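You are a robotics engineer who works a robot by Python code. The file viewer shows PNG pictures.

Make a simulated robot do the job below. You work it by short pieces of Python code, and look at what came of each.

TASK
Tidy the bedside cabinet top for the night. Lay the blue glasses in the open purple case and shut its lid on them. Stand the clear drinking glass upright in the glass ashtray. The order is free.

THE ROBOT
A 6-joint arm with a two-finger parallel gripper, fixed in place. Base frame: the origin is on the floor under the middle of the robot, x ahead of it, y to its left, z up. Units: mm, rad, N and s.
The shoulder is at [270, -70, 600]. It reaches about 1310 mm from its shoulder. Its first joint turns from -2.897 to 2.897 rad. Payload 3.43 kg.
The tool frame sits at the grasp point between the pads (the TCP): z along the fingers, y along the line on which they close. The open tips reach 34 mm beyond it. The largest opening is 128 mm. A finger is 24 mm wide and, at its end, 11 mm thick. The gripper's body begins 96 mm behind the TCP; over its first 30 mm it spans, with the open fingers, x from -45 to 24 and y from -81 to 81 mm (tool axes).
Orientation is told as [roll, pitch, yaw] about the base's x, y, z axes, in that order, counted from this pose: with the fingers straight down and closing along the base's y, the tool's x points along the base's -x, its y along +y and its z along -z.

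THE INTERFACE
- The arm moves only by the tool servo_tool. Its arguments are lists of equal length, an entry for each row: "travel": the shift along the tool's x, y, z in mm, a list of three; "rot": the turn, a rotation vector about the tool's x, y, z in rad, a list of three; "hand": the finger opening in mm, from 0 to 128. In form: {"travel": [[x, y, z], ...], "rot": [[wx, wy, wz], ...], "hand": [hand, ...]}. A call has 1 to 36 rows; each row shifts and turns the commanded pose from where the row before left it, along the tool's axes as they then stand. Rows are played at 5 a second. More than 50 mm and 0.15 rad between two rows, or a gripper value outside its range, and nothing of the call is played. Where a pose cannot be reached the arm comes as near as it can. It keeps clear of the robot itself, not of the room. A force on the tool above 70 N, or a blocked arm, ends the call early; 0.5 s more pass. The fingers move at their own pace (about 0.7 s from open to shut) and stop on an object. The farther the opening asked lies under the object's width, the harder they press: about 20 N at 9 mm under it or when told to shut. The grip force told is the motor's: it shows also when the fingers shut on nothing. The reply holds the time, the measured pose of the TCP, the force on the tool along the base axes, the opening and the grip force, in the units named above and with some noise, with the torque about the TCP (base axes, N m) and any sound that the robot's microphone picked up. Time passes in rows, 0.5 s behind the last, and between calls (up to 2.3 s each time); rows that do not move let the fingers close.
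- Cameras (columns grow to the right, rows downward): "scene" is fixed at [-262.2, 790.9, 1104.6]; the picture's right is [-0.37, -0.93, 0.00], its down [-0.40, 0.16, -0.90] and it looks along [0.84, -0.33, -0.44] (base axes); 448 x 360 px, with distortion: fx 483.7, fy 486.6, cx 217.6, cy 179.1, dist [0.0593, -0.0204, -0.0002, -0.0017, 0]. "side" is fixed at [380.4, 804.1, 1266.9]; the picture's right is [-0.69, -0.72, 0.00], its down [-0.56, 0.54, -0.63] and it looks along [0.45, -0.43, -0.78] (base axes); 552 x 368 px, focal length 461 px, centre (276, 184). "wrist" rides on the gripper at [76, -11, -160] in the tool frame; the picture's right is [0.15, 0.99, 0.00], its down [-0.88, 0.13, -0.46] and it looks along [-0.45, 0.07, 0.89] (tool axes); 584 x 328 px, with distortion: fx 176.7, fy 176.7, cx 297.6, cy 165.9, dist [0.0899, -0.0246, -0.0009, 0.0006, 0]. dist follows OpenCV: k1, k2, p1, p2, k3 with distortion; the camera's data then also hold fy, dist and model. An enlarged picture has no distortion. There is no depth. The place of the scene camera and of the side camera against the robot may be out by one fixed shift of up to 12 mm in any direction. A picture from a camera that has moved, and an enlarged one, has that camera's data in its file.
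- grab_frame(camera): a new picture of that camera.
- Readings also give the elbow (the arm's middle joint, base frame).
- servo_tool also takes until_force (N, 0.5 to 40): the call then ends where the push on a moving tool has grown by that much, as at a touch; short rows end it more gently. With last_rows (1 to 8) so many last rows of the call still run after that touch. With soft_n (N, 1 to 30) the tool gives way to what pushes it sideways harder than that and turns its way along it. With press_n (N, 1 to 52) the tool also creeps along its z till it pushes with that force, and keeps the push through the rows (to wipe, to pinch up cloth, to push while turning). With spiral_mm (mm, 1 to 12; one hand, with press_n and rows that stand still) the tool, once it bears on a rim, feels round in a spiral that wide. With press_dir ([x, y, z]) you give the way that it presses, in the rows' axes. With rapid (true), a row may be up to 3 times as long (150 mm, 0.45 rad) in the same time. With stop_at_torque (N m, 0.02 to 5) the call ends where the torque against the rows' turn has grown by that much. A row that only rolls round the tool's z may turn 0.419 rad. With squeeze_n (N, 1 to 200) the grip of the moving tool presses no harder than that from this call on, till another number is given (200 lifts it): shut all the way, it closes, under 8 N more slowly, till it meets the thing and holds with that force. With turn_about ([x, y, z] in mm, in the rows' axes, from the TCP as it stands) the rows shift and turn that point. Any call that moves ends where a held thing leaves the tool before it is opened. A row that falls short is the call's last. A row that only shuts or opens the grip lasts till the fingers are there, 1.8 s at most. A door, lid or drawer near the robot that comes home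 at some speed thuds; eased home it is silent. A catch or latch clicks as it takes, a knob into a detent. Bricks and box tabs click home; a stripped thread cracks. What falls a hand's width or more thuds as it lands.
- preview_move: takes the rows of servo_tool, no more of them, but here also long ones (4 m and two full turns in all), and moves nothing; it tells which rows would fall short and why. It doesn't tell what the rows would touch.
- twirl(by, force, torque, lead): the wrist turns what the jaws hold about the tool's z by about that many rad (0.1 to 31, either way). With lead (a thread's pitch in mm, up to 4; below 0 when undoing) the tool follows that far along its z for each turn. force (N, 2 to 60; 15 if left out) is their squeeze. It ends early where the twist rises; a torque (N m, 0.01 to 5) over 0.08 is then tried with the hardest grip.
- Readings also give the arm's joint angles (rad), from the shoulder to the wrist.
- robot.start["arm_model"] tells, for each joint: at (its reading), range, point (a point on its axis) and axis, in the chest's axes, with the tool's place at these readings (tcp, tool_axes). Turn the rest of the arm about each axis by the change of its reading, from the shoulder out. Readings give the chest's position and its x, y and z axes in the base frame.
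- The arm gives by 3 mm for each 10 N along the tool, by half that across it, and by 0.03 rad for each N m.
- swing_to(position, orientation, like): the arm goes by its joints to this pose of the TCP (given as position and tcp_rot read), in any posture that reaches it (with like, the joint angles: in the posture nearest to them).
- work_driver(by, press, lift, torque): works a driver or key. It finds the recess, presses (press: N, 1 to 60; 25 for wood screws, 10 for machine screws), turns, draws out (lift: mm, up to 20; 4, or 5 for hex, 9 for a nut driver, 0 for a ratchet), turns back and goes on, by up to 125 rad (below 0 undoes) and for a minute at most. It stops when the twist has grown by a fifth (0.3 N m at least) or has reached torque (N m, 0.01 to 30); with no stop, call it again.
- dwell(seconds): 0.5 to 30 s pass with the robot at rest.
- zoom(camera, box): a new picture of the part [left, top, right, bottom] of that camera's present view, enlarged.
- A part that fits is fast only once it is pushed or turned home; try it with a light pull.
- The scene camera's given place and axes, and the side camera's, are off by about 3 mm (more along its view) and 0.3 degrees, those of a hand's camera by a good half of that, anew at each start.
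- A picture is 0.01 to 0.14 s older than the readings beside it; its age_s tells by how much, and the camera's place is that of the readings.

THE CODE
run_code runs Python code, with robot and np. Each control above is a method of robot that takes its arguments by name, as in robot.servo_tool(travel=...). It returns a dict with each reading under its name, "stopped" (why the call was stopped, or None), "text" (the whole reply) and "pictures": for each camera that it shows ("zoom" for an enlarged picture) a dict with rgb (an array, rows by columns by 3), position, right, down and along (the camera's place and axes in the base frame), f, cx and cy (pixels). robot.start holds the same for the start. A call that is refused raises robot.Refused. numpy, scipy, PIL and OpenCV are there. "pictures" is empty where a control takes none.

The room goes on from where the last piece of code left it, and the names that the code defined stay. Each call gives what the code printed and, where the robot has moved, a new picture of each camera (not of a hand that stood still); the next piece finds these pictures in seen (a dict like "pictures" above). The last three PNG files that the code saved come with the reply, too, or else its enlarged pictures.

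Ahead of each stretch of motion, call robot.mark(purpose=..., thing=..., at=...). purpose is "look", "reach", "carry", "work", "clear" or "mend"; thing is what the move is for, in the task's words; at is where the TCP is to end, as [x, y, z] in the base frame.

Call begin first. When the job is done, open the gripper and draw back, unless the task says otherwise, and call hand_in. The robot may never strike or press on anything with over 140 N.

Request:
begin()

```text
The code runs in /workdir/runs/start0.
time_s: 0.0
position: [769.0, -25.5, 703.4]
tcp_rot: [0.0, 0.001, 0.0]
ft_force: [0.7, -0.7, -0.4]
moment: [-0.03, 0.02, 0.02]
gripper_width: 128.0
grip_force: 0.0
joint angles: [-0.089, 0.024, 0.0, 2.093, 0.0, 1.025, 0.089]
elbow: [328.8, -65.8, 1170.0]
chest position: [270.9, -1.2, 598.8]
chest axes: [[1.0, 0.0, -0.0015], [0.0, 1.0, 0.0006], [0.0015, -0.0006, 1.0]]
at 0 s; pictures: scene, wrist, side
```

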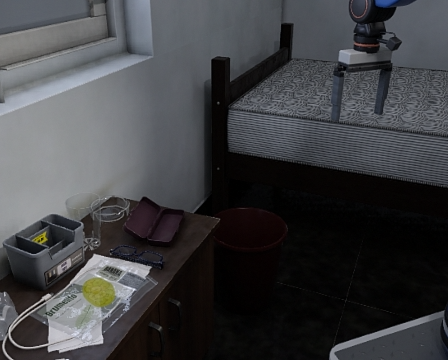

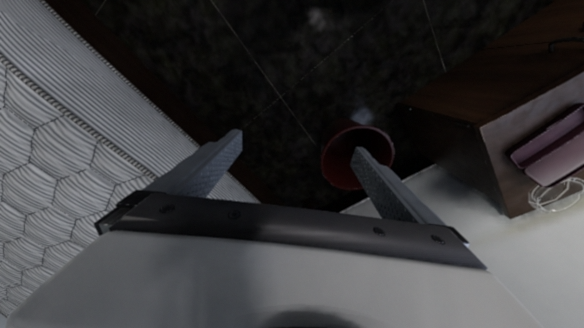

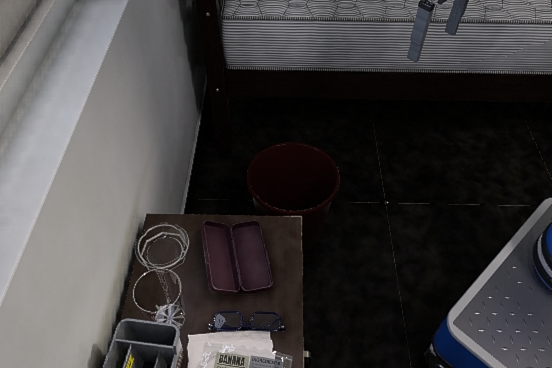

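```python
import numpy as np, cv2
from PIL import Image
print(robot.start.keys())
print(robot.start['arm_model'])
for k,v in robot.start['pictures'].items():
    print(k,{a:b for a,b in v.items() if a!='rgb'})
def save(p,name,g=1.0,sc=1):
    im=(255*(p['rgb']/255.)**g).astype(np.uint8)
    if sc!=1: im=cv2.resize(im,None,fx=sc,fy=sc,interpolation=cv2.INTER_CUBIC)
    Image.fromarray(im).save(name)
z1=robot.zoom(camera='side',box=[100,195,320,368])['pictures']['zoom']
z2=robot.zoom(camera='scene',box=[50,175,230,300])['pictures']['zoom']
print({a:b for a,b in z1.items() if a!='rgb'},z1['rgb'].shape)
print({a:b for a,b in z2.items() if a!='rgb'},z2['rgb'].shape)
save(z1,'a.png',0.6,2);save(z2,'b.png',0.6,2)
```

```text
dict_keys(['stopped', 'text', 'time_s', 'position', 'tcp_rot', 'ft_force', 'moment', 'gripper_width', 'grip_force', 'joint angles', 'elbow', 'chest position', 'chest axes', 'pictures', 'arm_model'])
{'at': [-0.08919, 0.02391, 0.0, 2.09213, 0.00017, 1.02398, 0.08936], 'range': [[-2.86234, 2.86234], [-1.46608, 2.05949], [0.0, 0.0], [0.03491, 2.56563], [-2.86234, 2.86234], [-2.00713, 2.00713], [-3.00197, 3.00197]], 'point': [[-0.7, -69.7, -163.3], [-0.9, -69.6, 1.7], [2.9, -69.2, 173.3], [56.5, -64.1, 572.9], [212.6, -50.2, 530.6], [495.3, -25.0, 359.0], [495.5, -25.0, 289.0]], 'axis': [[0.0015, -0.0006, -1.0], [-0.0891, 0.996, -0.0007], [0.0, 0.0, 0.0], [-0.0891, 0.996, -0.0007], [0.8524, 0.0759, -0.5174], [-0.0891, 0.996, -0.0006], [0.003, -0.0003, -1.0]], 'slides': [False, False, False, False, False, False, False], 'tcp': [496.0, -25.1, 108.0], 'tool_axes': [[-1.0, 0.0002, -0.003], [0.0002, 1.0, -0.0003], [0.003, -0.0003, -1.0]]}
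scene {'position': array([-262.2,  790.9, 1104.6]), 'right': array([-0.3721, -0.9282,  0.    ]), 'down': array([-0.4048,  0.1623, -0.8999]), 'along': array([ 0.8353, -0.3349, -0.4361]), 'f': 483.7, 'cx': 217.6, 'cy': 179.1, 'fy': 486.6, 'dist': array([ 0.0593, -0.0204, -0.0002, -0.0017,  0.    ]), 'model': 'radial', 'age_s': 0.072}
wrist {'position': array([691.7, -38.1, 863.4]), 'right': array([-1.456e-01,  9.894e-01, -3.000e-04]), 'down': array([0.8807, 0.1298, 0.4554]), 'along': array([ 0.4506,  0.0661, -0.8902]), 'f': 176.7, 'cx': 297.6, 'cy': 165.9, 'fy': 176.7, 'dist': array([ 0.0899, -0.0246, -0.0009,  0.0006,  0.    ]), 'model': 'radial', 'age_s': 0.024}
side {'position': array([ 380.4,  804.1, 1266.9]), 'right': array([-0.6894, -0.7244,  0.    ]), 'down': array([-0.565 ,  0.5377, -0.6258]), 'along': array([ 0.4533, -0.4314, -0.78  ]), 'f': 461.4, 'cx': 276.0, 'cy': 184.0, 'age_s': 0.039}
{'position': array([ 380.4,  804.1, 1266.9]), 'right': array([-0.6894, -0.7244,  0.    ]), 'down': array([-0.565 ,  0.5377, -0.6258]), 'along': array([ 0.4533, -0.4314, -0.78  ]), 'f': 981.5, 'cx': 416.4, 'cy': -23.4, 'age_s': 0.039} (368, 552, 3)
{'position': array([-262.2,  790.9, 1104.6]), 'right': array([-0.3721, -0.9282,  0.    ]), 'down': array([-0.4048,  0.1623, -0.8999]), 'along': array([ 0.8353, -0.3349, -0.4361]), 'f': 1213.4, 'cx': 416.7, 'cy': 34.1, 'age_s': 0.072} (358, 448, 3)
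at 0 s; pictures: a.png, b.png
```

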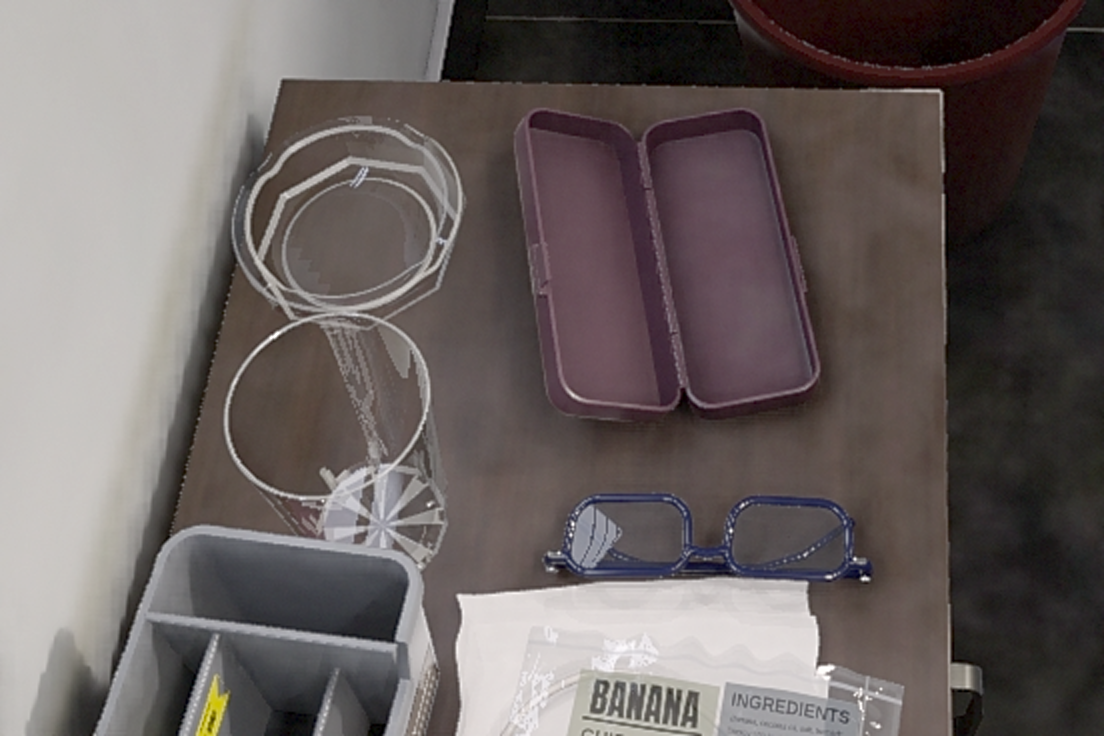

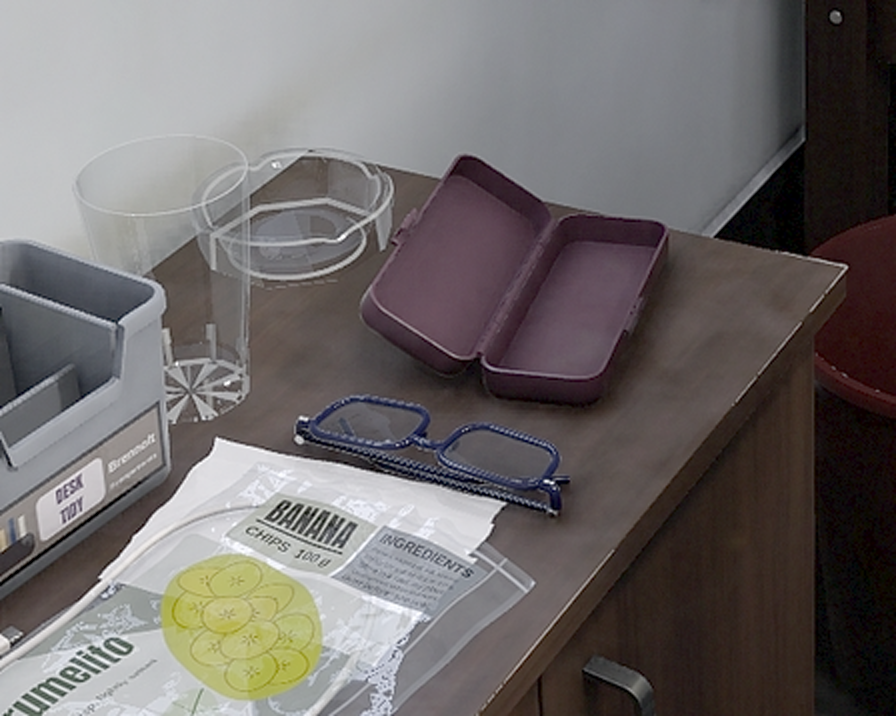

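```python
Z={}
def zm(name,cam,box,g=0.6,sc=2):
    p=robot.zoom(camera=cam,box=box)['pictures']['zoom']
    p=dict(p); p['sc']=sc; Z[name]=p; save(p,name+'.png',g,sc); return p
def ray(p,u,v):
    sc=p.get('sc',1)
    u=(u+0.5)/sc-0.5; v=(v+0.5)/sc-0.5
    if 'dist' in p and p['dist'] is not None and np.any(np.array(p['dist'])!=0):
        K=np.array([[p['f'],0,p['cx']],[0,p.get('fy',p['f']),p['cy']],[0,0,1.]])
        x,y=cv2.undistortPoints(np.array([[[u,v]]],float),K,np.array(p['dist'],float))[0,0]
    else:
        x=(u-p['cx'])/p['f']; y=(v-p['cy'])/p.get('fy',p['f'])
    d=np.array(p['along'])+x*np.array(p['right'])+y*np.array(p['down'])
    return np.array(p['position'],float),d/np.linalg.norm(d)
def onz(p,u,v,z):
    o,d=ray(p,u,v); return o+d*(z-o[2])/d[2]
def tri(*obs):
    A=np.zeros((3,3));b=np.zeros(3);R=[]
    for p,u,v in obs:
        o,d=ray(p,u,v);M=np.eye(3)-np.outer(d,d);A+=M;b+=M@o;R.append((o,M))
    X=np.linalg.solve(A,b)
    return X.round(1),[round(float(np.linalg.norm(M@(X-o))),1) for o,M in R]
def proj(p,X):
    X=np.atleast_2d(np.array(X,float))-np.array(p['position'])
    c=np.stack([X@np.array(p['right']),X@np.array(p['down']),X@np.array(p['along'])],1)
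    if 'dist' in p and p['dist'] is not None:
        K=np.array([[p['f'],0,p['cx']],[0,p.get('fy',p['f']),p['cy']],[0,0,1.]])
        uv=cv2.projectPoints(c,np.zeros(3),np.zeros(3),K,np.array(p['dist'],float))[0][:,0]
    else:
        uv=np.stack([p['cx']+p['f']*c[:,0]/c[:,2],p['cy']+p.get('fy',p['f'])*c[:,1]/c[:,2]],1)
    return (uv+0.5)*p.get('sc',1)-0.5
z1['sc']=2;z2['sc']=2
print('corner',tri((z1,942,91),(z2,846,265)))
print('corner',tri((z1,282,80),(z2,305,151)))
zm('s_case','side',[185,212,305,300]); zm('c_case','scene',[112,187,196,254]); zm('s_gl','side',[200,290,296,354])
```

```text
corner (array([747., 380., 463.]), [0.6, 0.6])
corner (array([978.3, 615.5, 463.5]), [0.8, 0.8])
at 0 s; pictures: s_case.png, c_case.png, s_gl.png
```

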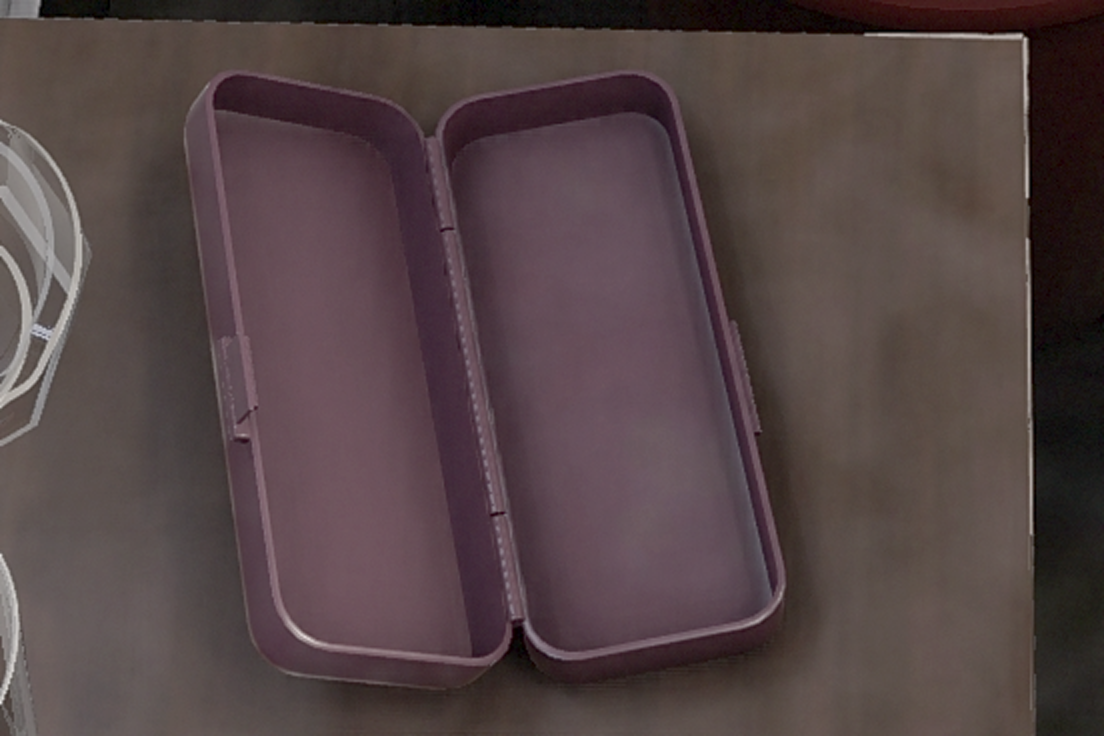

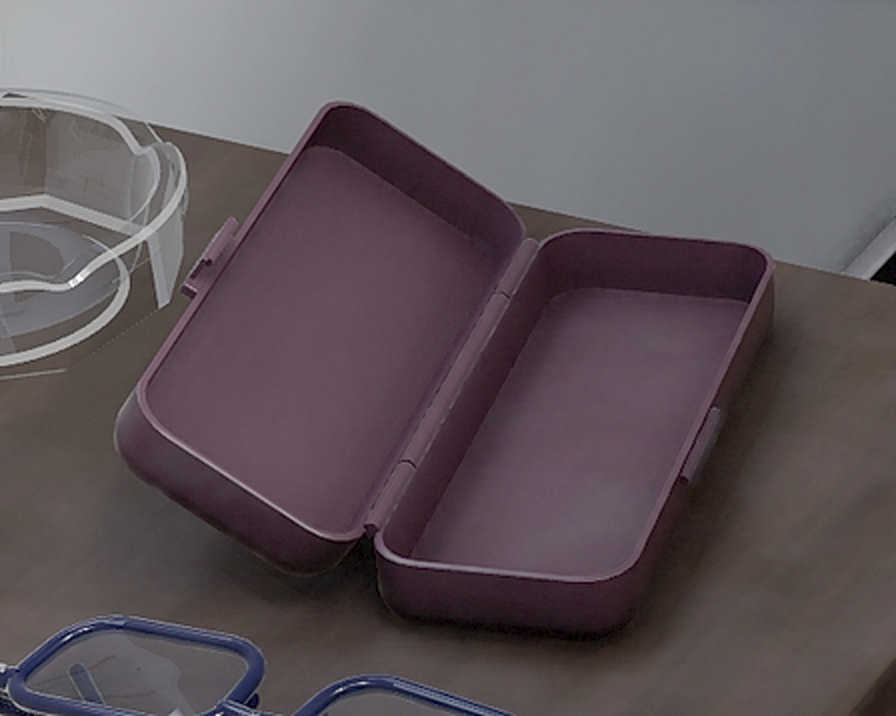

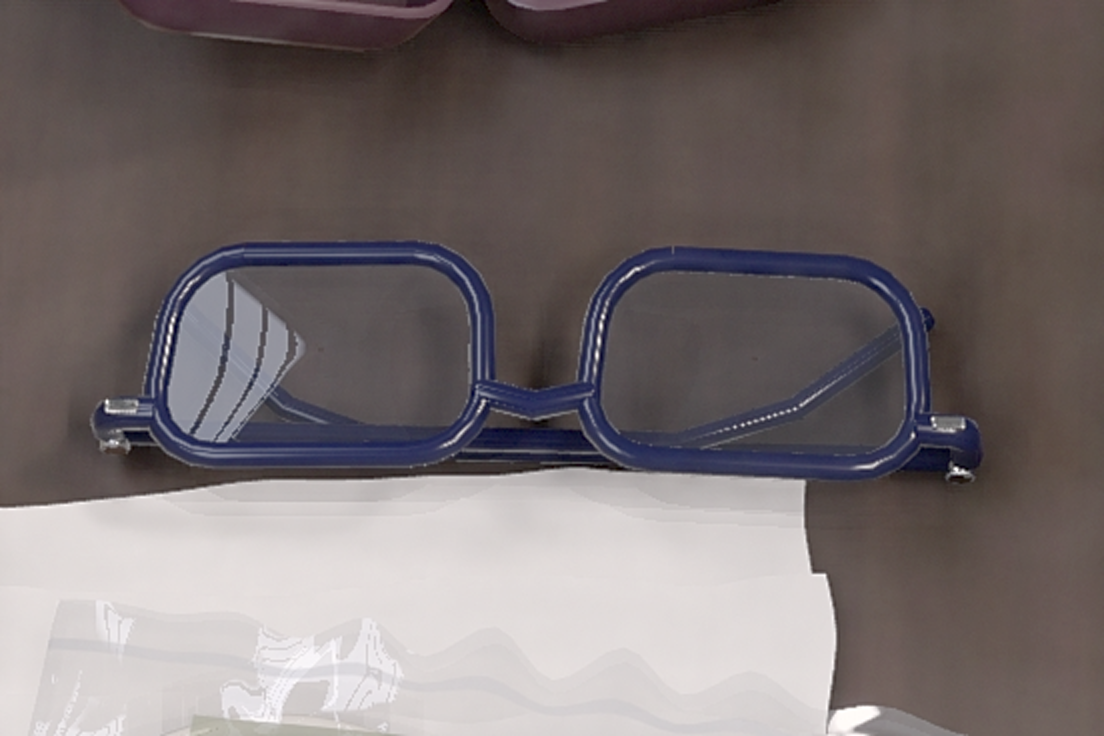

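```python
zm('c_gl','scene',[100,229,175,289]); zm('s_cup','side',[90,215,240,335]); zm('c_cup','scene',[55,182,145,258])
```

```text
at 0 s; pictures: c_gl.png, s_cup.png, c_cup.png
```

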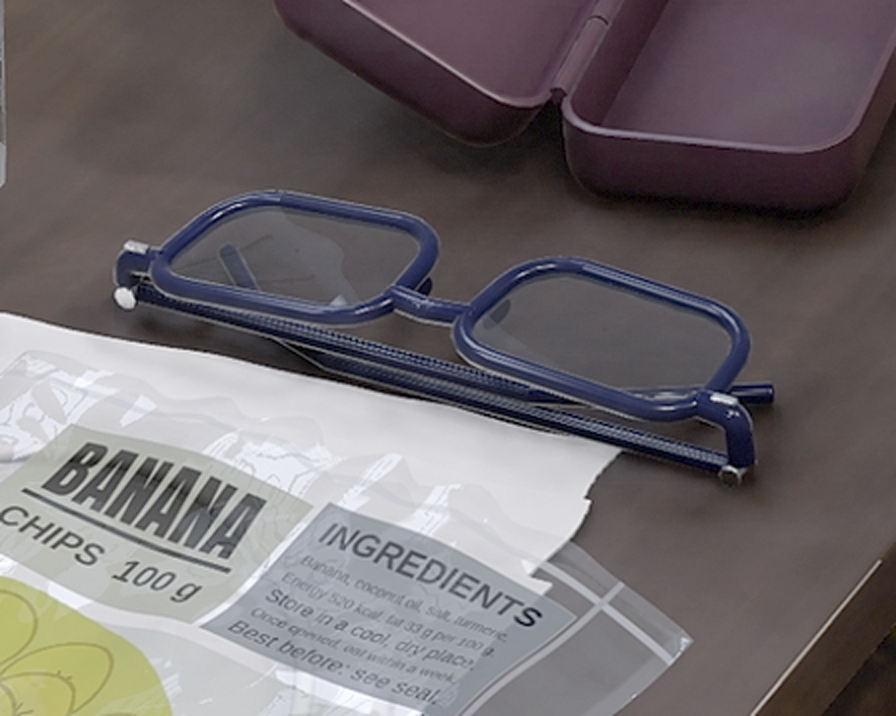

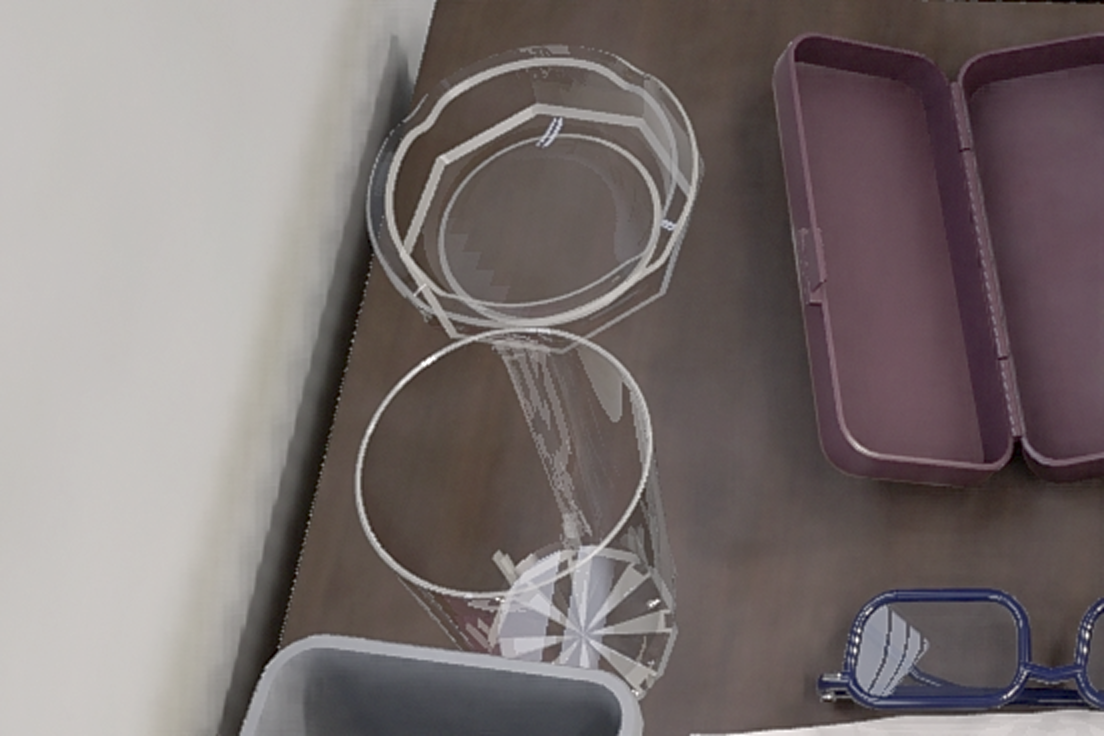

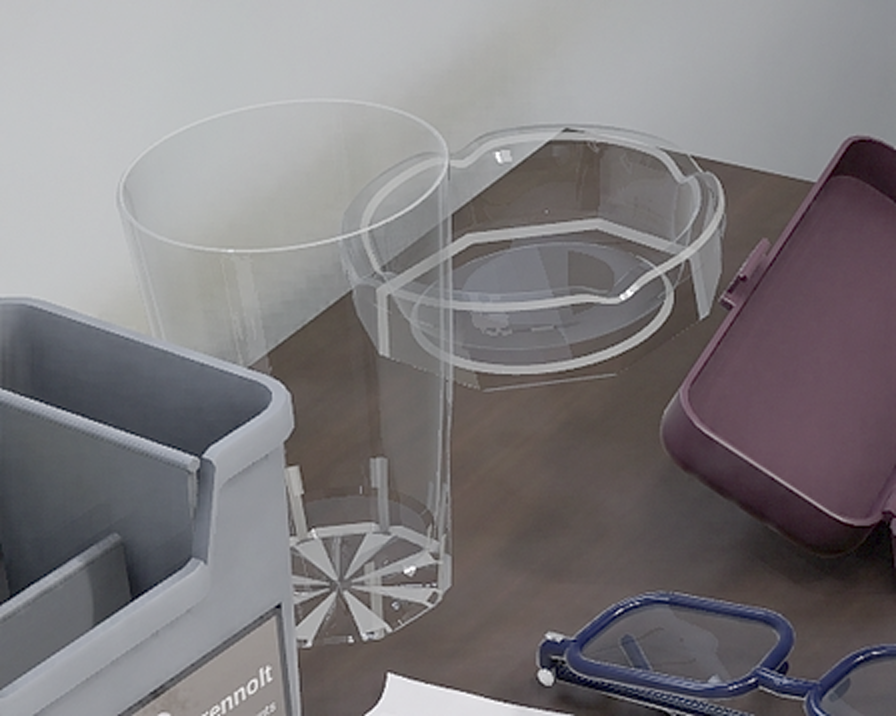

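```python
S,C=Z['s_case'],Z['c_case']
print('hinge near end',tri((S,517,622),(C,370,530)))
print('hinge knuckle1',tri((S,498,513),(C,407,463)))
print('hinge knuckle2',tri((S,447,229),(C,503,294)))
print('hinge far',tri((S,432,138),(C,532,241)))
print('catch near',tri((S,760,431),(C,686,480)))
print('catch far',tri((S,735,322),(C,719,409)))
print('lid tab near',tri((S,240,438),(C,186,290)))
print('lid tab far',tri((S,245,336),(C,233,217)))
S,C=Z['s_gl'],Z['c_gl']
print('gl L plate',tri((S,121,405),(C,136,247)))
print('gl R plate',tri((S,948,423),(C,723,398)))
print('gl L hinge',tri((S,113,446),(C,125,297)))
print('gl R hinge',tri((S,960,474),(C,731,476)))
print('gl bridge',tri((S,535,404),(C,425,308)))
print('gl tip R',tri((S,930,317),(C,772,393)))
S,C=Z['s_cup'],Z['c_cup']
print('cup base',tri((S,583,635),(C,340,586)))
zm('s_f','side',[390,0,490,67]); zm('c_f','scene',[315,45,410,130])
Image.fromarray(cv2.resize((255*(robot.start['pictures']['wrist']['rgb']/255.)**0.6).astype(np.uint8),None,fx=2,fy=2,interpolation=cv2.INTER_CUBIC)).save('w.png')
```

```text
hinge near end (array([706.1, 584. , 480.8]), [0.3, 0.3])
hinge knuckle1 (array([729. , 569.7, 481.6]), [0.4, 0.4])
hinge knuckle2 (array([794.3, 529.3, 481.9]), [0.8, 0.8])
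hinge far (array([816.4, 515.5, 482.1]), [0.5, 0.5])
catch near (array([705.2, 511.2, 477.4]), [0.3, 0.3])
catch far (array([729.9, 495.7, 478.5]), [0.7, 0.7])
lid tab near (array([767.1, 608.9, 514.9]), [0.2, 0.2])
lid tab far (array([782.3, 594.2, 522.8]), [0.4, 0.4])
gl L plate (array([687.6, 670.8, 478.1]), [0.1, 0.1])
gl R plate (array([598.2, 580.9, 478.5]), [0.5, 0.5])
gl L hinge (array([687.4, 673.9, 467.6]), [0.2, 0.2])
gl R hinge (array([595.4, 580.9, 463.1]), [0.4, 0.4])
gl bridge (array([643.1, 625.3, 481. ]), [0.3, 0.3])
gl tip R (array([616.5, 566.9, 463.8]), [0.4, 0.4])
cup base (array([754.1, 713.5, 462.5]), [0.2, 0.2])
at 0 s; pictures: s_f.png, c_f.png, w.png
```

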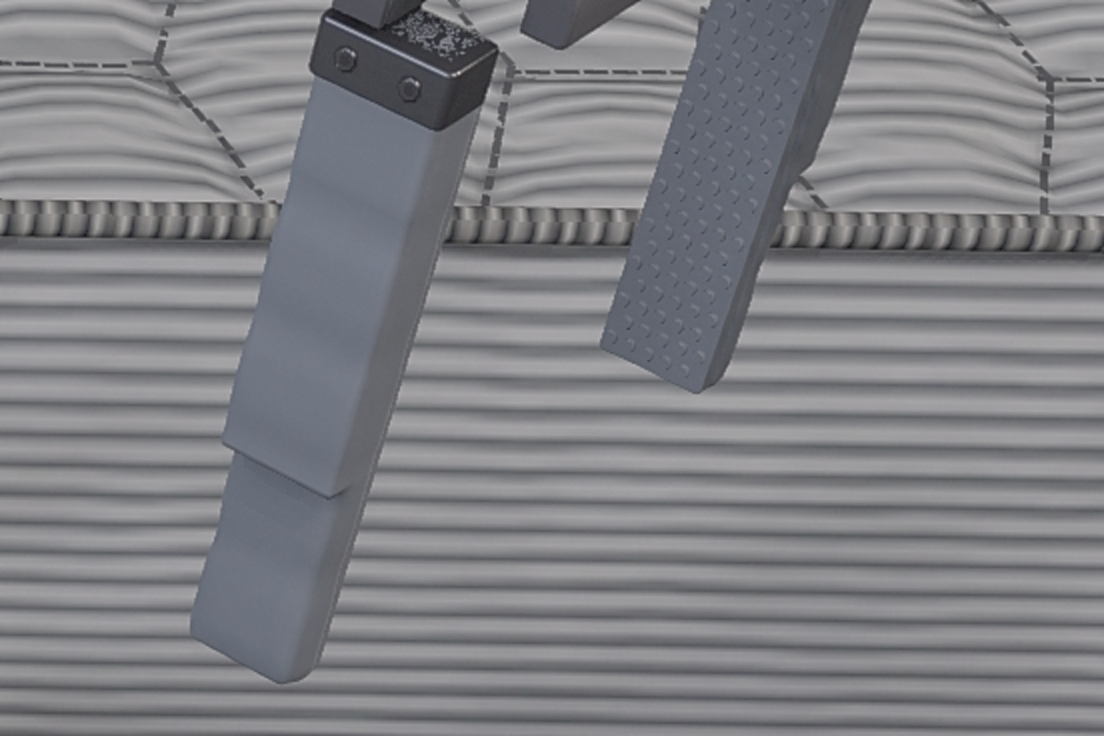

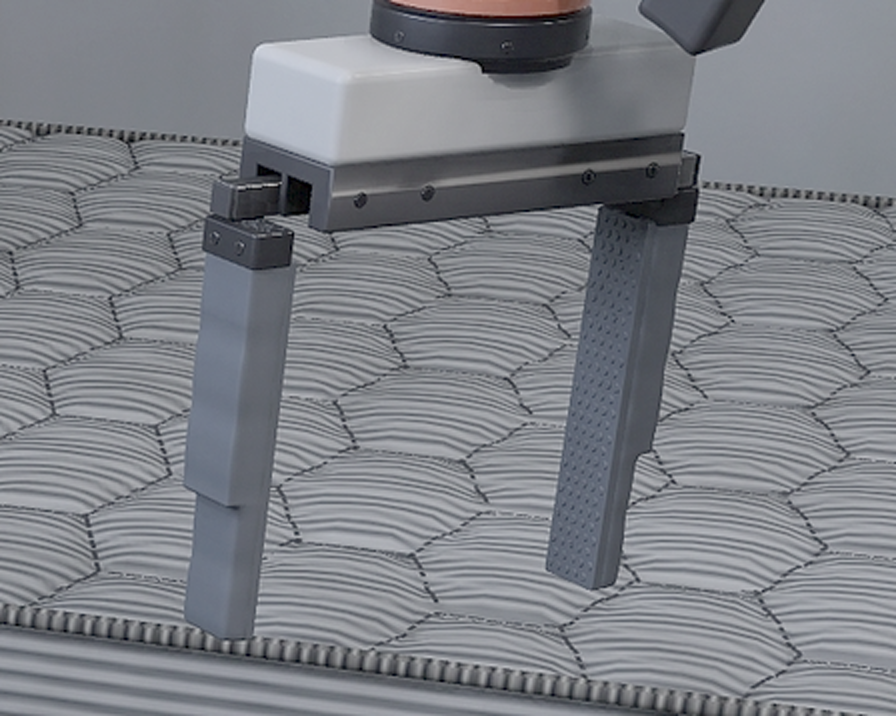

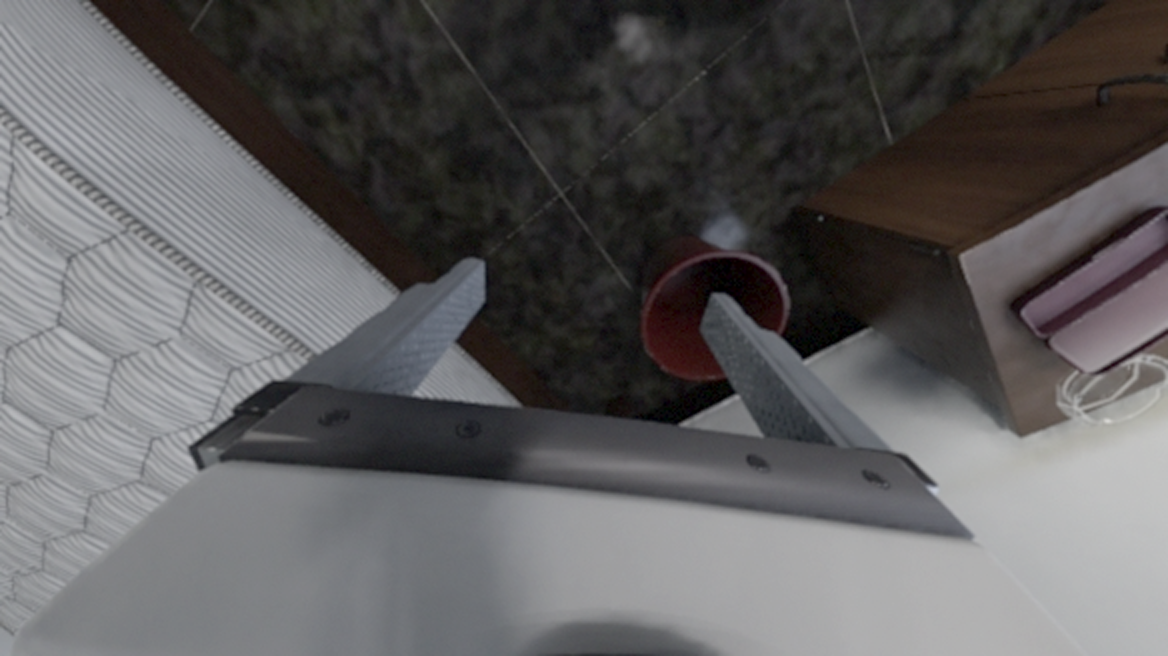

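```python
S,C=Z['s_f'],Z['c_f']
print('far finger inner corner +x',tri((S,600,346),(C,546,570)),'expect',[769+12,-25.5-64,703.4-34])
print('far finger inner corner -x',tri((S,697,393),(C,593,589)),'expect',[769-12,-25.5-64,703.4-34])
print('near step +x',tri((S,222,442),(C,184,488)))
print('near step -x',tri((S,331,497),(C,229,506)))
print('near tip +x',tri((S,191,634),(C,185,622)))
print('near tip -x',tri((S,283,684),(C,222,638)))
print('screw',tri((S,345,58),(C,215,238)),tri((S,409,89),(C,240,247)))
for p in (S,C):
    print(proj(p,[[781,-89.5,669.4],[757,-89.5,669.4],[781,49.5,669.4],[757,49.5,669.4]]).round(0))
from scipy.optimize import least_squares
def fitcirc(obs,x0):
    def res(x):
        r=[]
        for p,pts in obs:
            for u,v in pts:
                X=onz(p,u,v,x[2]); r.append(np.hypot(X[0]-x[0],X[1]-x[1])-x[3])
        return r
    s=least_squares(res,x0); return s.x.round(1),np.round(np.std(s.fun),2)
S,C=Z['s_cup'],Z['c_cup']
print('cup rim',fitcirc([(S,[(358,482),(430,361),(530,329),(620,368),(651,440),(620,523),(550,578),(475,596),(400,570),(380,410)]),(C,[(120,195),(200,121),(320,99),(410,118),(448,160),(400,213),(320,242),(235,251),(160,238)])],[754,713,580,40]))
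print('tray inner rim',fitcirc([(S,[(390,200),(450,93),(550,61),(600,68),(400,245),(480,313)]),(C,[(367,225),(420,172),(560,134),(640,150),(400,280),(520,304)])],[880,620,500,45]))
print('tray outer rim',fitcirc([(S,[(369,200),(550,45),(696,160),(380,255),(660,90)]),(C,[(342,230),(560,124),(724,200),(680,150),(400,165)])],[880,620,500,55]))
print('tray floor',fitcirc([(S,[(441,240),(480,165),(570,134),(640,170),(658,215),(600,290),(510,305)]),(C,[(412,315),(520,370),(600,355),(672,295),(450,355)])],[880,620,470,40]))
W=dict(robot.start['pictures']['wrist']);W['sc']=2
print(proj(W,[[747,380,463],[978,615,463]]))
```

```text
far finger inner corner +x (array([779.1, -93.5, 679.5]), [1.3, 1.3]) expect [781, -89.5, 669.4]
far finger inner corner -x (array([756.4, -93.9, 679.6]), [1.6, 1.6]) expect [757, -89.5, 669.4]
near step +x (array([779.3,  51.1, 723.9]), [1.0, 1.0])
near step -x (array([754.9,  51.6, 724.9]), [1.4, 1.4])
near tip +x (array([778.1,  46.3, 680. ]), [0.9, 0.9])
near tip -x (array([755.7,  48.1, 681.8]), [1.3, 1.3])
screw (array([773.7,  53.6, 803.4]), [1.3, 1.3]) (array([760.3,  54. , 803.6]), [1.5, 1.5])
[[572. 388.]
 [673. 438.]
 [160. 677.]
 [263. 733.]]
[[525. 602.]
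 [573. 624.]
 [166. 654.]
 [209. 678.]]
cup rim (array([753.2, 713.5, 580.6,  37.9]), np.float64(0.39))
tray inner rim (array([872.7, 639.6, 492.1,  46.6]), np.float64(1.28))
tray outer rim (array([874.9, 640.4, 492.8,  51.1]), np.float64(0.95))
tray floor (array([879. , 639. , 460.6,  34.1]), np.float64(1.14))
[[ 970.24522813  258.74895972]
 [1031.87686496  443.29379931]]
at 0 s; pictures: none, as the robot has not moved
```

```python
zm('s_lid','side',[185,235,275,280],g=0.5); zm('c_lid','scene',[118,192,168,232],g=0.5); zm('c_all','scene',[0,0,300,330],g=0.7)
```

```text
at 0 s; pictures: s_lid.png, c_lid.png, c_all.png
```

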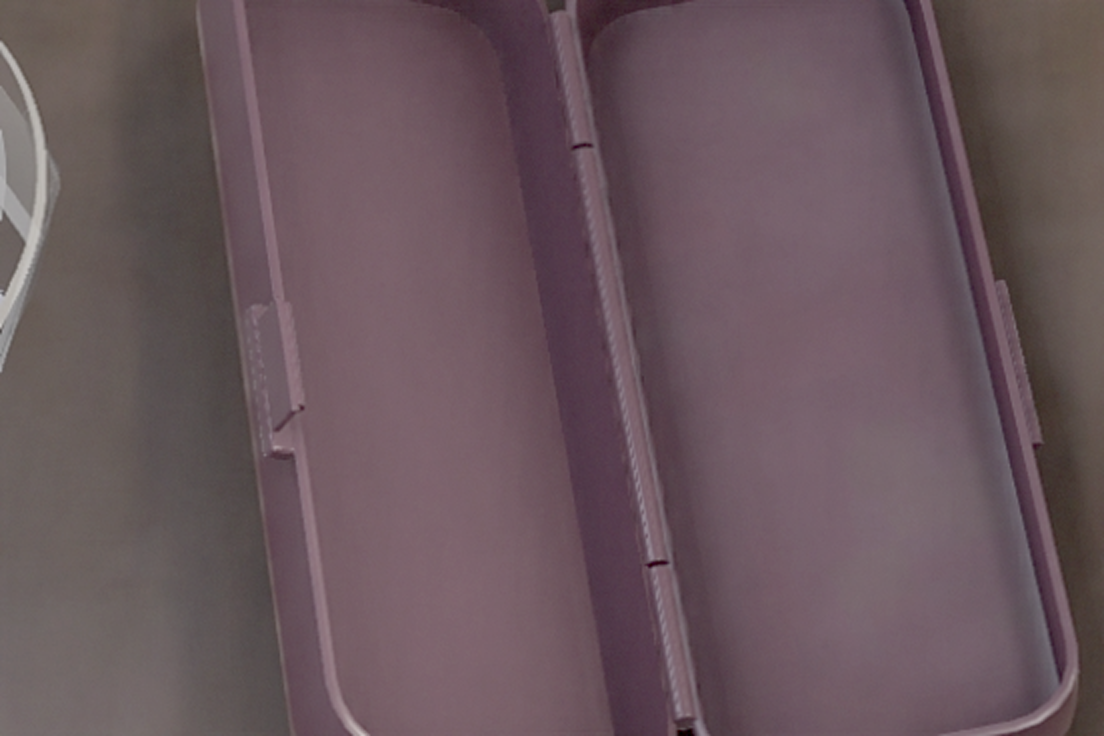

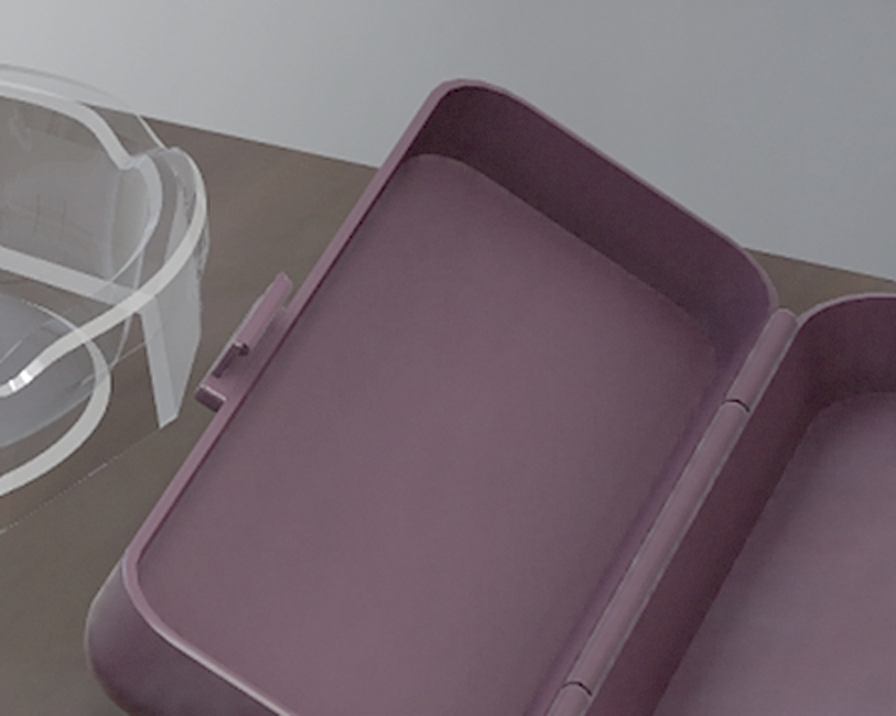

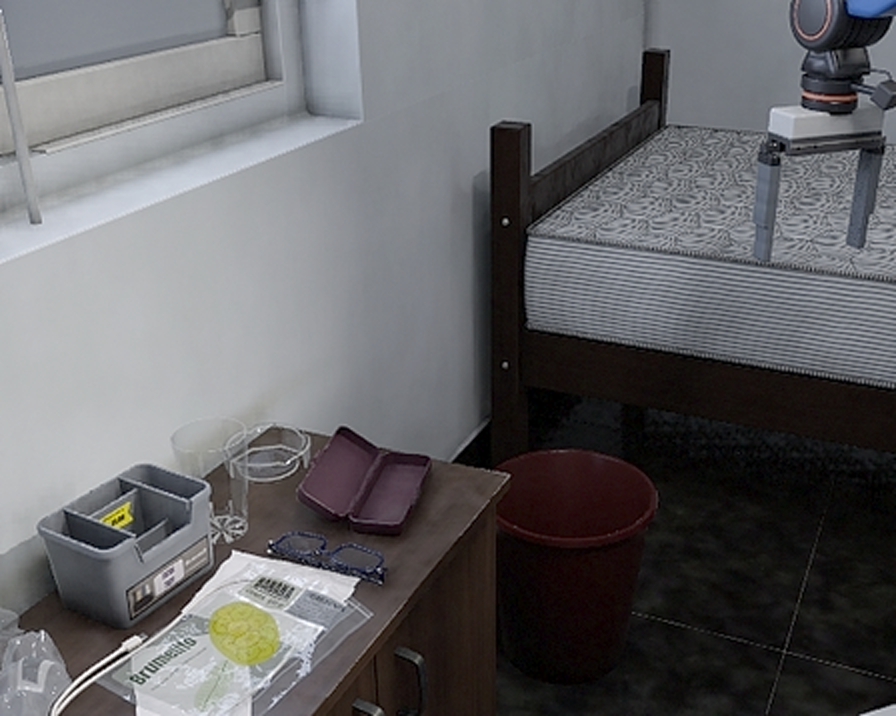

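```python
S,C=Z['s_case'],Z['c_case']
H0=np.array([761.5,549.6,481.6]); a=np.radians(-31.8)
ea=np.array([np.cos(a),np.sin(a),0]); ef=np.array([np.sin(a),-np.cos(a),0]); ez=np.array([0,0,1.])
def loc(X): X=np.array(X)-H0; return np.array([X@ea,X@ef,X[2]]).round(1)
print('base rim (mid of wall)')
for n,p,pts in (('S',S,[(480,97),(600,75),(680,115),(720,290),(778,560),(740,623),(590,653),(525,610),(442,140)]),('C',C,[(600,231),(720,241),(765,285),(730,370),(648,545),(570,578),(440,570),(382,530)])):
    for u,v in pts: print(n,(u,v),loc(onz(p,u,v,481.6)))
print('lid: points on rim')
def onplane(p,u,v,P,n):
    o,d=ray(p,u,v); return o+d*((P-o)@n)/(d@n)
for th in (140,145,150):
    t=np.radians(th); el=ef*np.cos(t)+ez*np.sin(t); n=np.cross(ea,el)
    out=[]
    for p,u,v in ((S,212,120),(S,275,590),(C,300,145),(C,150,375),(S,350,648),(C,230,470),(S,300,82),(C,420,150)):
        X=onplane(p,u,v,H0,n)-H0; out.append((round(X@ea,1),round(X@el,1)))
    print(th,[(float(a),float(b)) for a,b in out])
print('floor',[loc(onz(S,u,v,464)) for u,v in ((500,135),(620,112),(700,300),(755,560))],[loc(onz(C,u,v,464)) for u,v in ((600,289),(720,297),(480,415),(420,545))])
print('outer bottom',[loc(onz(C,u,v,462)) for u,v in ((450,625),(580,636))],[loc(onz(S,u,v,462)) for u,v in ((600,680),(730,655))])
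S,C=Z['s_gl'],Z['c_gl']
G0=np.array([642.9,625.8,478.3]); g=np.arctan2(89.9,89.4); ga=np.array([np.cos(g),np.sin(g),0]); gb=np.array([np.sin(g),-np.cos(g),0])
def gl(X): X=np.array(X)-G0; return np.array([X@ga,X@gb,X[2]]).round(1)
for z in (476,479,482):
    print(z,'S',[gl(onz(S,u,v,z))[:2].tolist() for u,v in ((330,252),(760,262),(300,457),(750,461),(485,340),(592,340),(157,370),(920,370))])
    print(z,'C',[gl(onz(C,u,v,z))[:2].tolist() for u,v in ((340,207),(640,282),(260,301),(560,384))])
print('ends',gl(onz(S,90,420,474)),gl(onz(S,982,445,474)))
print('temples',gl([616.5,566.9,463.8]),gl([595.4,580.9,463.1]),gl([687.4,673.9,467.6]),gl([643.1,625.3,481]))
print('paper edge',[gl(onz(S,u,v,463)).tolist() for u,v in ((400,476),(540,470),(600,467),(800,480))],[gl(onz(C,u,v,463)).tolist() for u,v in ((300,368),(400,392),(620,450))])
print('paper corner',tri((S,805,480),(C,621,451)))
S,C=Z['s_cup'],Z['c_cup']
print('tidy',tri((S,625,690),(C,283,395)),tri((S,305,642),(C,10,300)))
zm('s_all','side',[0,0,330,368],g=0.7)
```

```text
base rim (mid of wall)
S (480, 97) [74.  12.8  0. ]
S (600, 75) [74.4 42.5  0. ]
S (680, 115) [58.8 59.6 -0. ]
S (720, 290) [ 8.5 59.8  0. ]
S (778, 560) [-62.8  59.3  -0. ]
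S (740, 623) [-76.1  48.    0. ]
S (590, 653) [-76.4  14.2   0. ]
S (525, 610) [-63.3   1.8   0. ]
S (442, 140) [63.5  1.9  0. ]
C (600, 231) [73.6 15.2  0. ]
C (720, 241) [73.9 45.4  0. ]
C (765, 285) [54.8 61.3  0. ]
C (730, 370) [14.7 62.5  0. ]
C (648, 545) [-61.4  62.8   0. ]
C (570, 578) [-77.2  49.4   0. ]
C (440, 570) [-79.1  20.5   0. ]
C (382, 530) [-65.7   3.2   0. ]
lid: points on rim
140 [(51.8, 65.3), (-69.0, 65.2), (35.2, 60.1), (-71.2, 59.3), (-79.8, 47.7), (-80.1, 33.2), (70.3, 38.2), (66.2, 35.1)]
145 [(56.4, 61.5), (-65.5, 61.4), (43.0, 59.7), (-64.4, 58.9), (-77.3, 44.7), (-76.3, 32.9), (73.1, 35.8), (70.8, 34.8)]
150 [(60.6, 58.5), (-62.4, 58.4), (50.7, 59.7), (-57.5, 58.9), (-75.1, 42.5), (-72.6, 32.8), (75.5, 33.9), (75.4, 34.7)]
floor [array([ 73.7,  16.5, -17.6]), array([ 74.3,  46.8, -17.6]), array([ 17.2,  56.3, -17.6]), array([-52.9,  55.8, -17.6])] [array([ 75.6,  13.9, -17.6]), array([ 76.9,  44. , -17.6]), array([ 12.9,   1.6, -17.6]), array([-43.9,   4.2, -17.6])]
outer bottom [array([-71.2,  19.3, -19.6]), array([-70.4,  48.8, -19.6])] [array([-73.8,  16.1, -19.6]), array([-73.8,  45.8, -19.6])]
476 S [[33.9, 26.0], [-33.4, 25.8], [35.6, -6.8], [-33.0, -6.0], [8.7, 12.3], [-7.8, 12.6], [58.9, 6.4], [-58.6, 8.9]]
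476 C [[36.8, 29.6], [-29.2, 30.1], [33.6, -3.4], [-32.0, -4.4]]
479 S [[33.5, 24.7], [-33.5, 24.5], [35.3, -8.0], [-33.1, -7.1], [8.4, 11.0], [-8.0, 11.4], [58.5, 5.2], [-58.6, 7.7]]
479 C [[34.2, 25.8], [-31.5, 26.3], [30.9, -7.0], [-34.4, -8.0]]
482 S [[33.2, 23.4], [-33.6, 23.3], [34.9, -9.2], [-33.2, -8.3], [8.2, 9.8], [-8.2, 10.2], [58.0, 3.9], [-58.6, 6.5]]
482 C [[31.5, 22.1], [-33.9, 22.5], [28.3, -10.6], [-36.7, -11.6]]
ends [68.6 -1.  -4.3] [-68.3  -1.9  -4.3]
temples [-60.4  22.8 -14.5] [-65.3  -2.  -15.2] [ 65.5  -2.4 -10.7] [-0.2  0.5  2.7]
paper edge [[21.5, -4.5, -15.3], [-0.1, -3.1, -15.3], [-9.4, -2.4, -15.3], [-40.4, -3.8, -15.3]] [[25.9, -3.5, -15.3], [4.4, -2.8, -15.3], [-42.7, -2.6, -15.3]]
paper corner (array([611.5, 598. , 462.1]), [1.0, 1.0])
tidy (array([691. , 724.9, 556.2]), [0.0, 0.0]) (array([758.5, 778.5, 556.9]), [0.7, 0.7])
at 0 s; pictures: s_all.png
```

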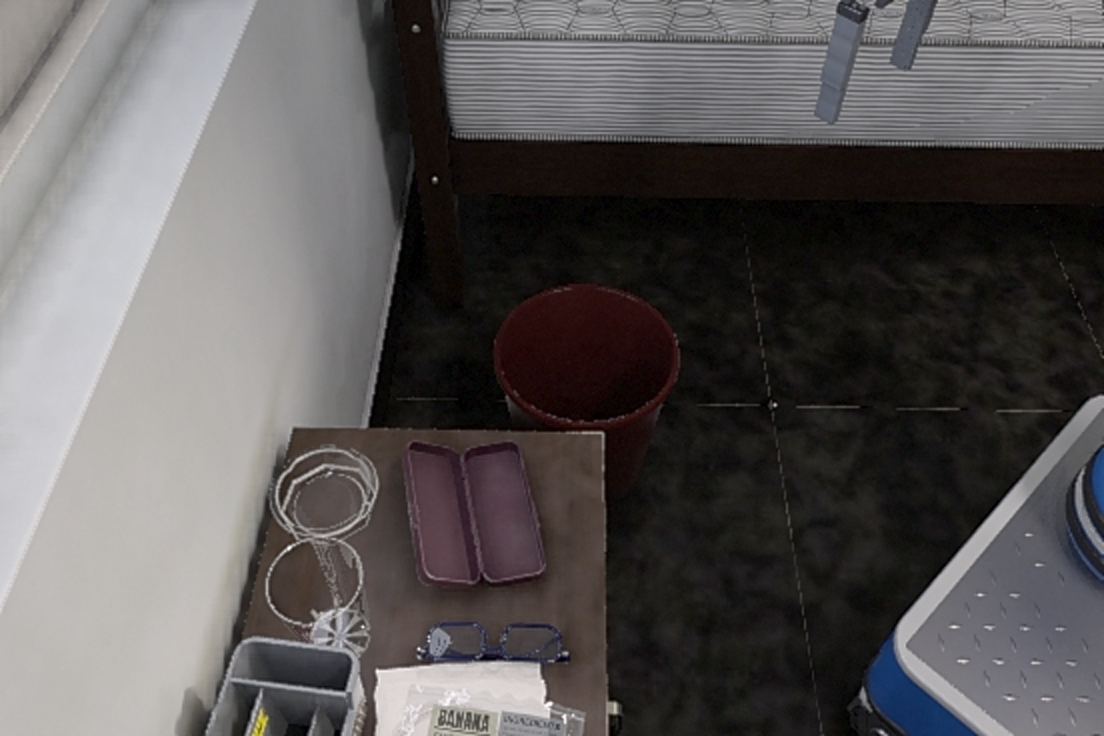

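```python
S,C=Z['s_all'],Z['c_all']
def plane(p,a,b):
    o,d1=ray(p,*a);_,d2=ray(p,*b);n=np.cross(d1,d2);return o,n/np.linalg.norm(n)
o,n=plane(C,(360,122),(0,264))
wn=np.array([-0.7007,-0.7134,0]); W0=np.array([978.3,615.5,463])
for uv in ((253,0),(130,298),(0,610)):
    X=onplane(S,*uv,o,n); print('sill',X.round(0),((X-W0)@wn).round(1))
for uv in ((372,425),(410,200)):
    X=onz(S,*uv,10); print('skirting foot?',X.round(0),((X-W0)@wn).round(1))
print('back edge',[((onz(S,*uv,463)-W0)@wn).round(1) for uv in ((293,428),(245,630))])
print('glass',(np.array([753.2,713.5,0])-W0)@wn,'tray',(np.array([875,640,0])-W0)@wn)
S=Z['s_cup']
for uv in ((330,634),(450,650),(590,669)):
    X=onz(S,*uv,557); print('tidy edge',X.round(0),np.linalg.norm(X[:2]-[753.2,713.5]).round(1))
zm('s_tray','side',[128,218,198,278],g=0.6); zm('c_tray','scene',[84,190,136,228],g=0.6)
zm('w0','wrist',[440,60,584,230],g=0.6)
```

```text
sill [1191.  435.  791.] -20.4
sill [910. 712. 790.] -20.9
sill [744. 877. 789.] -22.1
skirting foot? [1231.  410.   10.] -30.0
skirting foot? [1632.   15.   10.] -30.0
back edge [np.float64(-0.0), np.float64(-0.7)]
glass 87.81436999999993 tray 54.90400999999996
tidy edge [756. 772. 557.] 58.4
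tidy edge [731. 752. 557.] 44.3
tidy edge [701. 728. 557.] 53.9
at 0 s; pictures: s_tray.png, c_tray.png, w0.png
```

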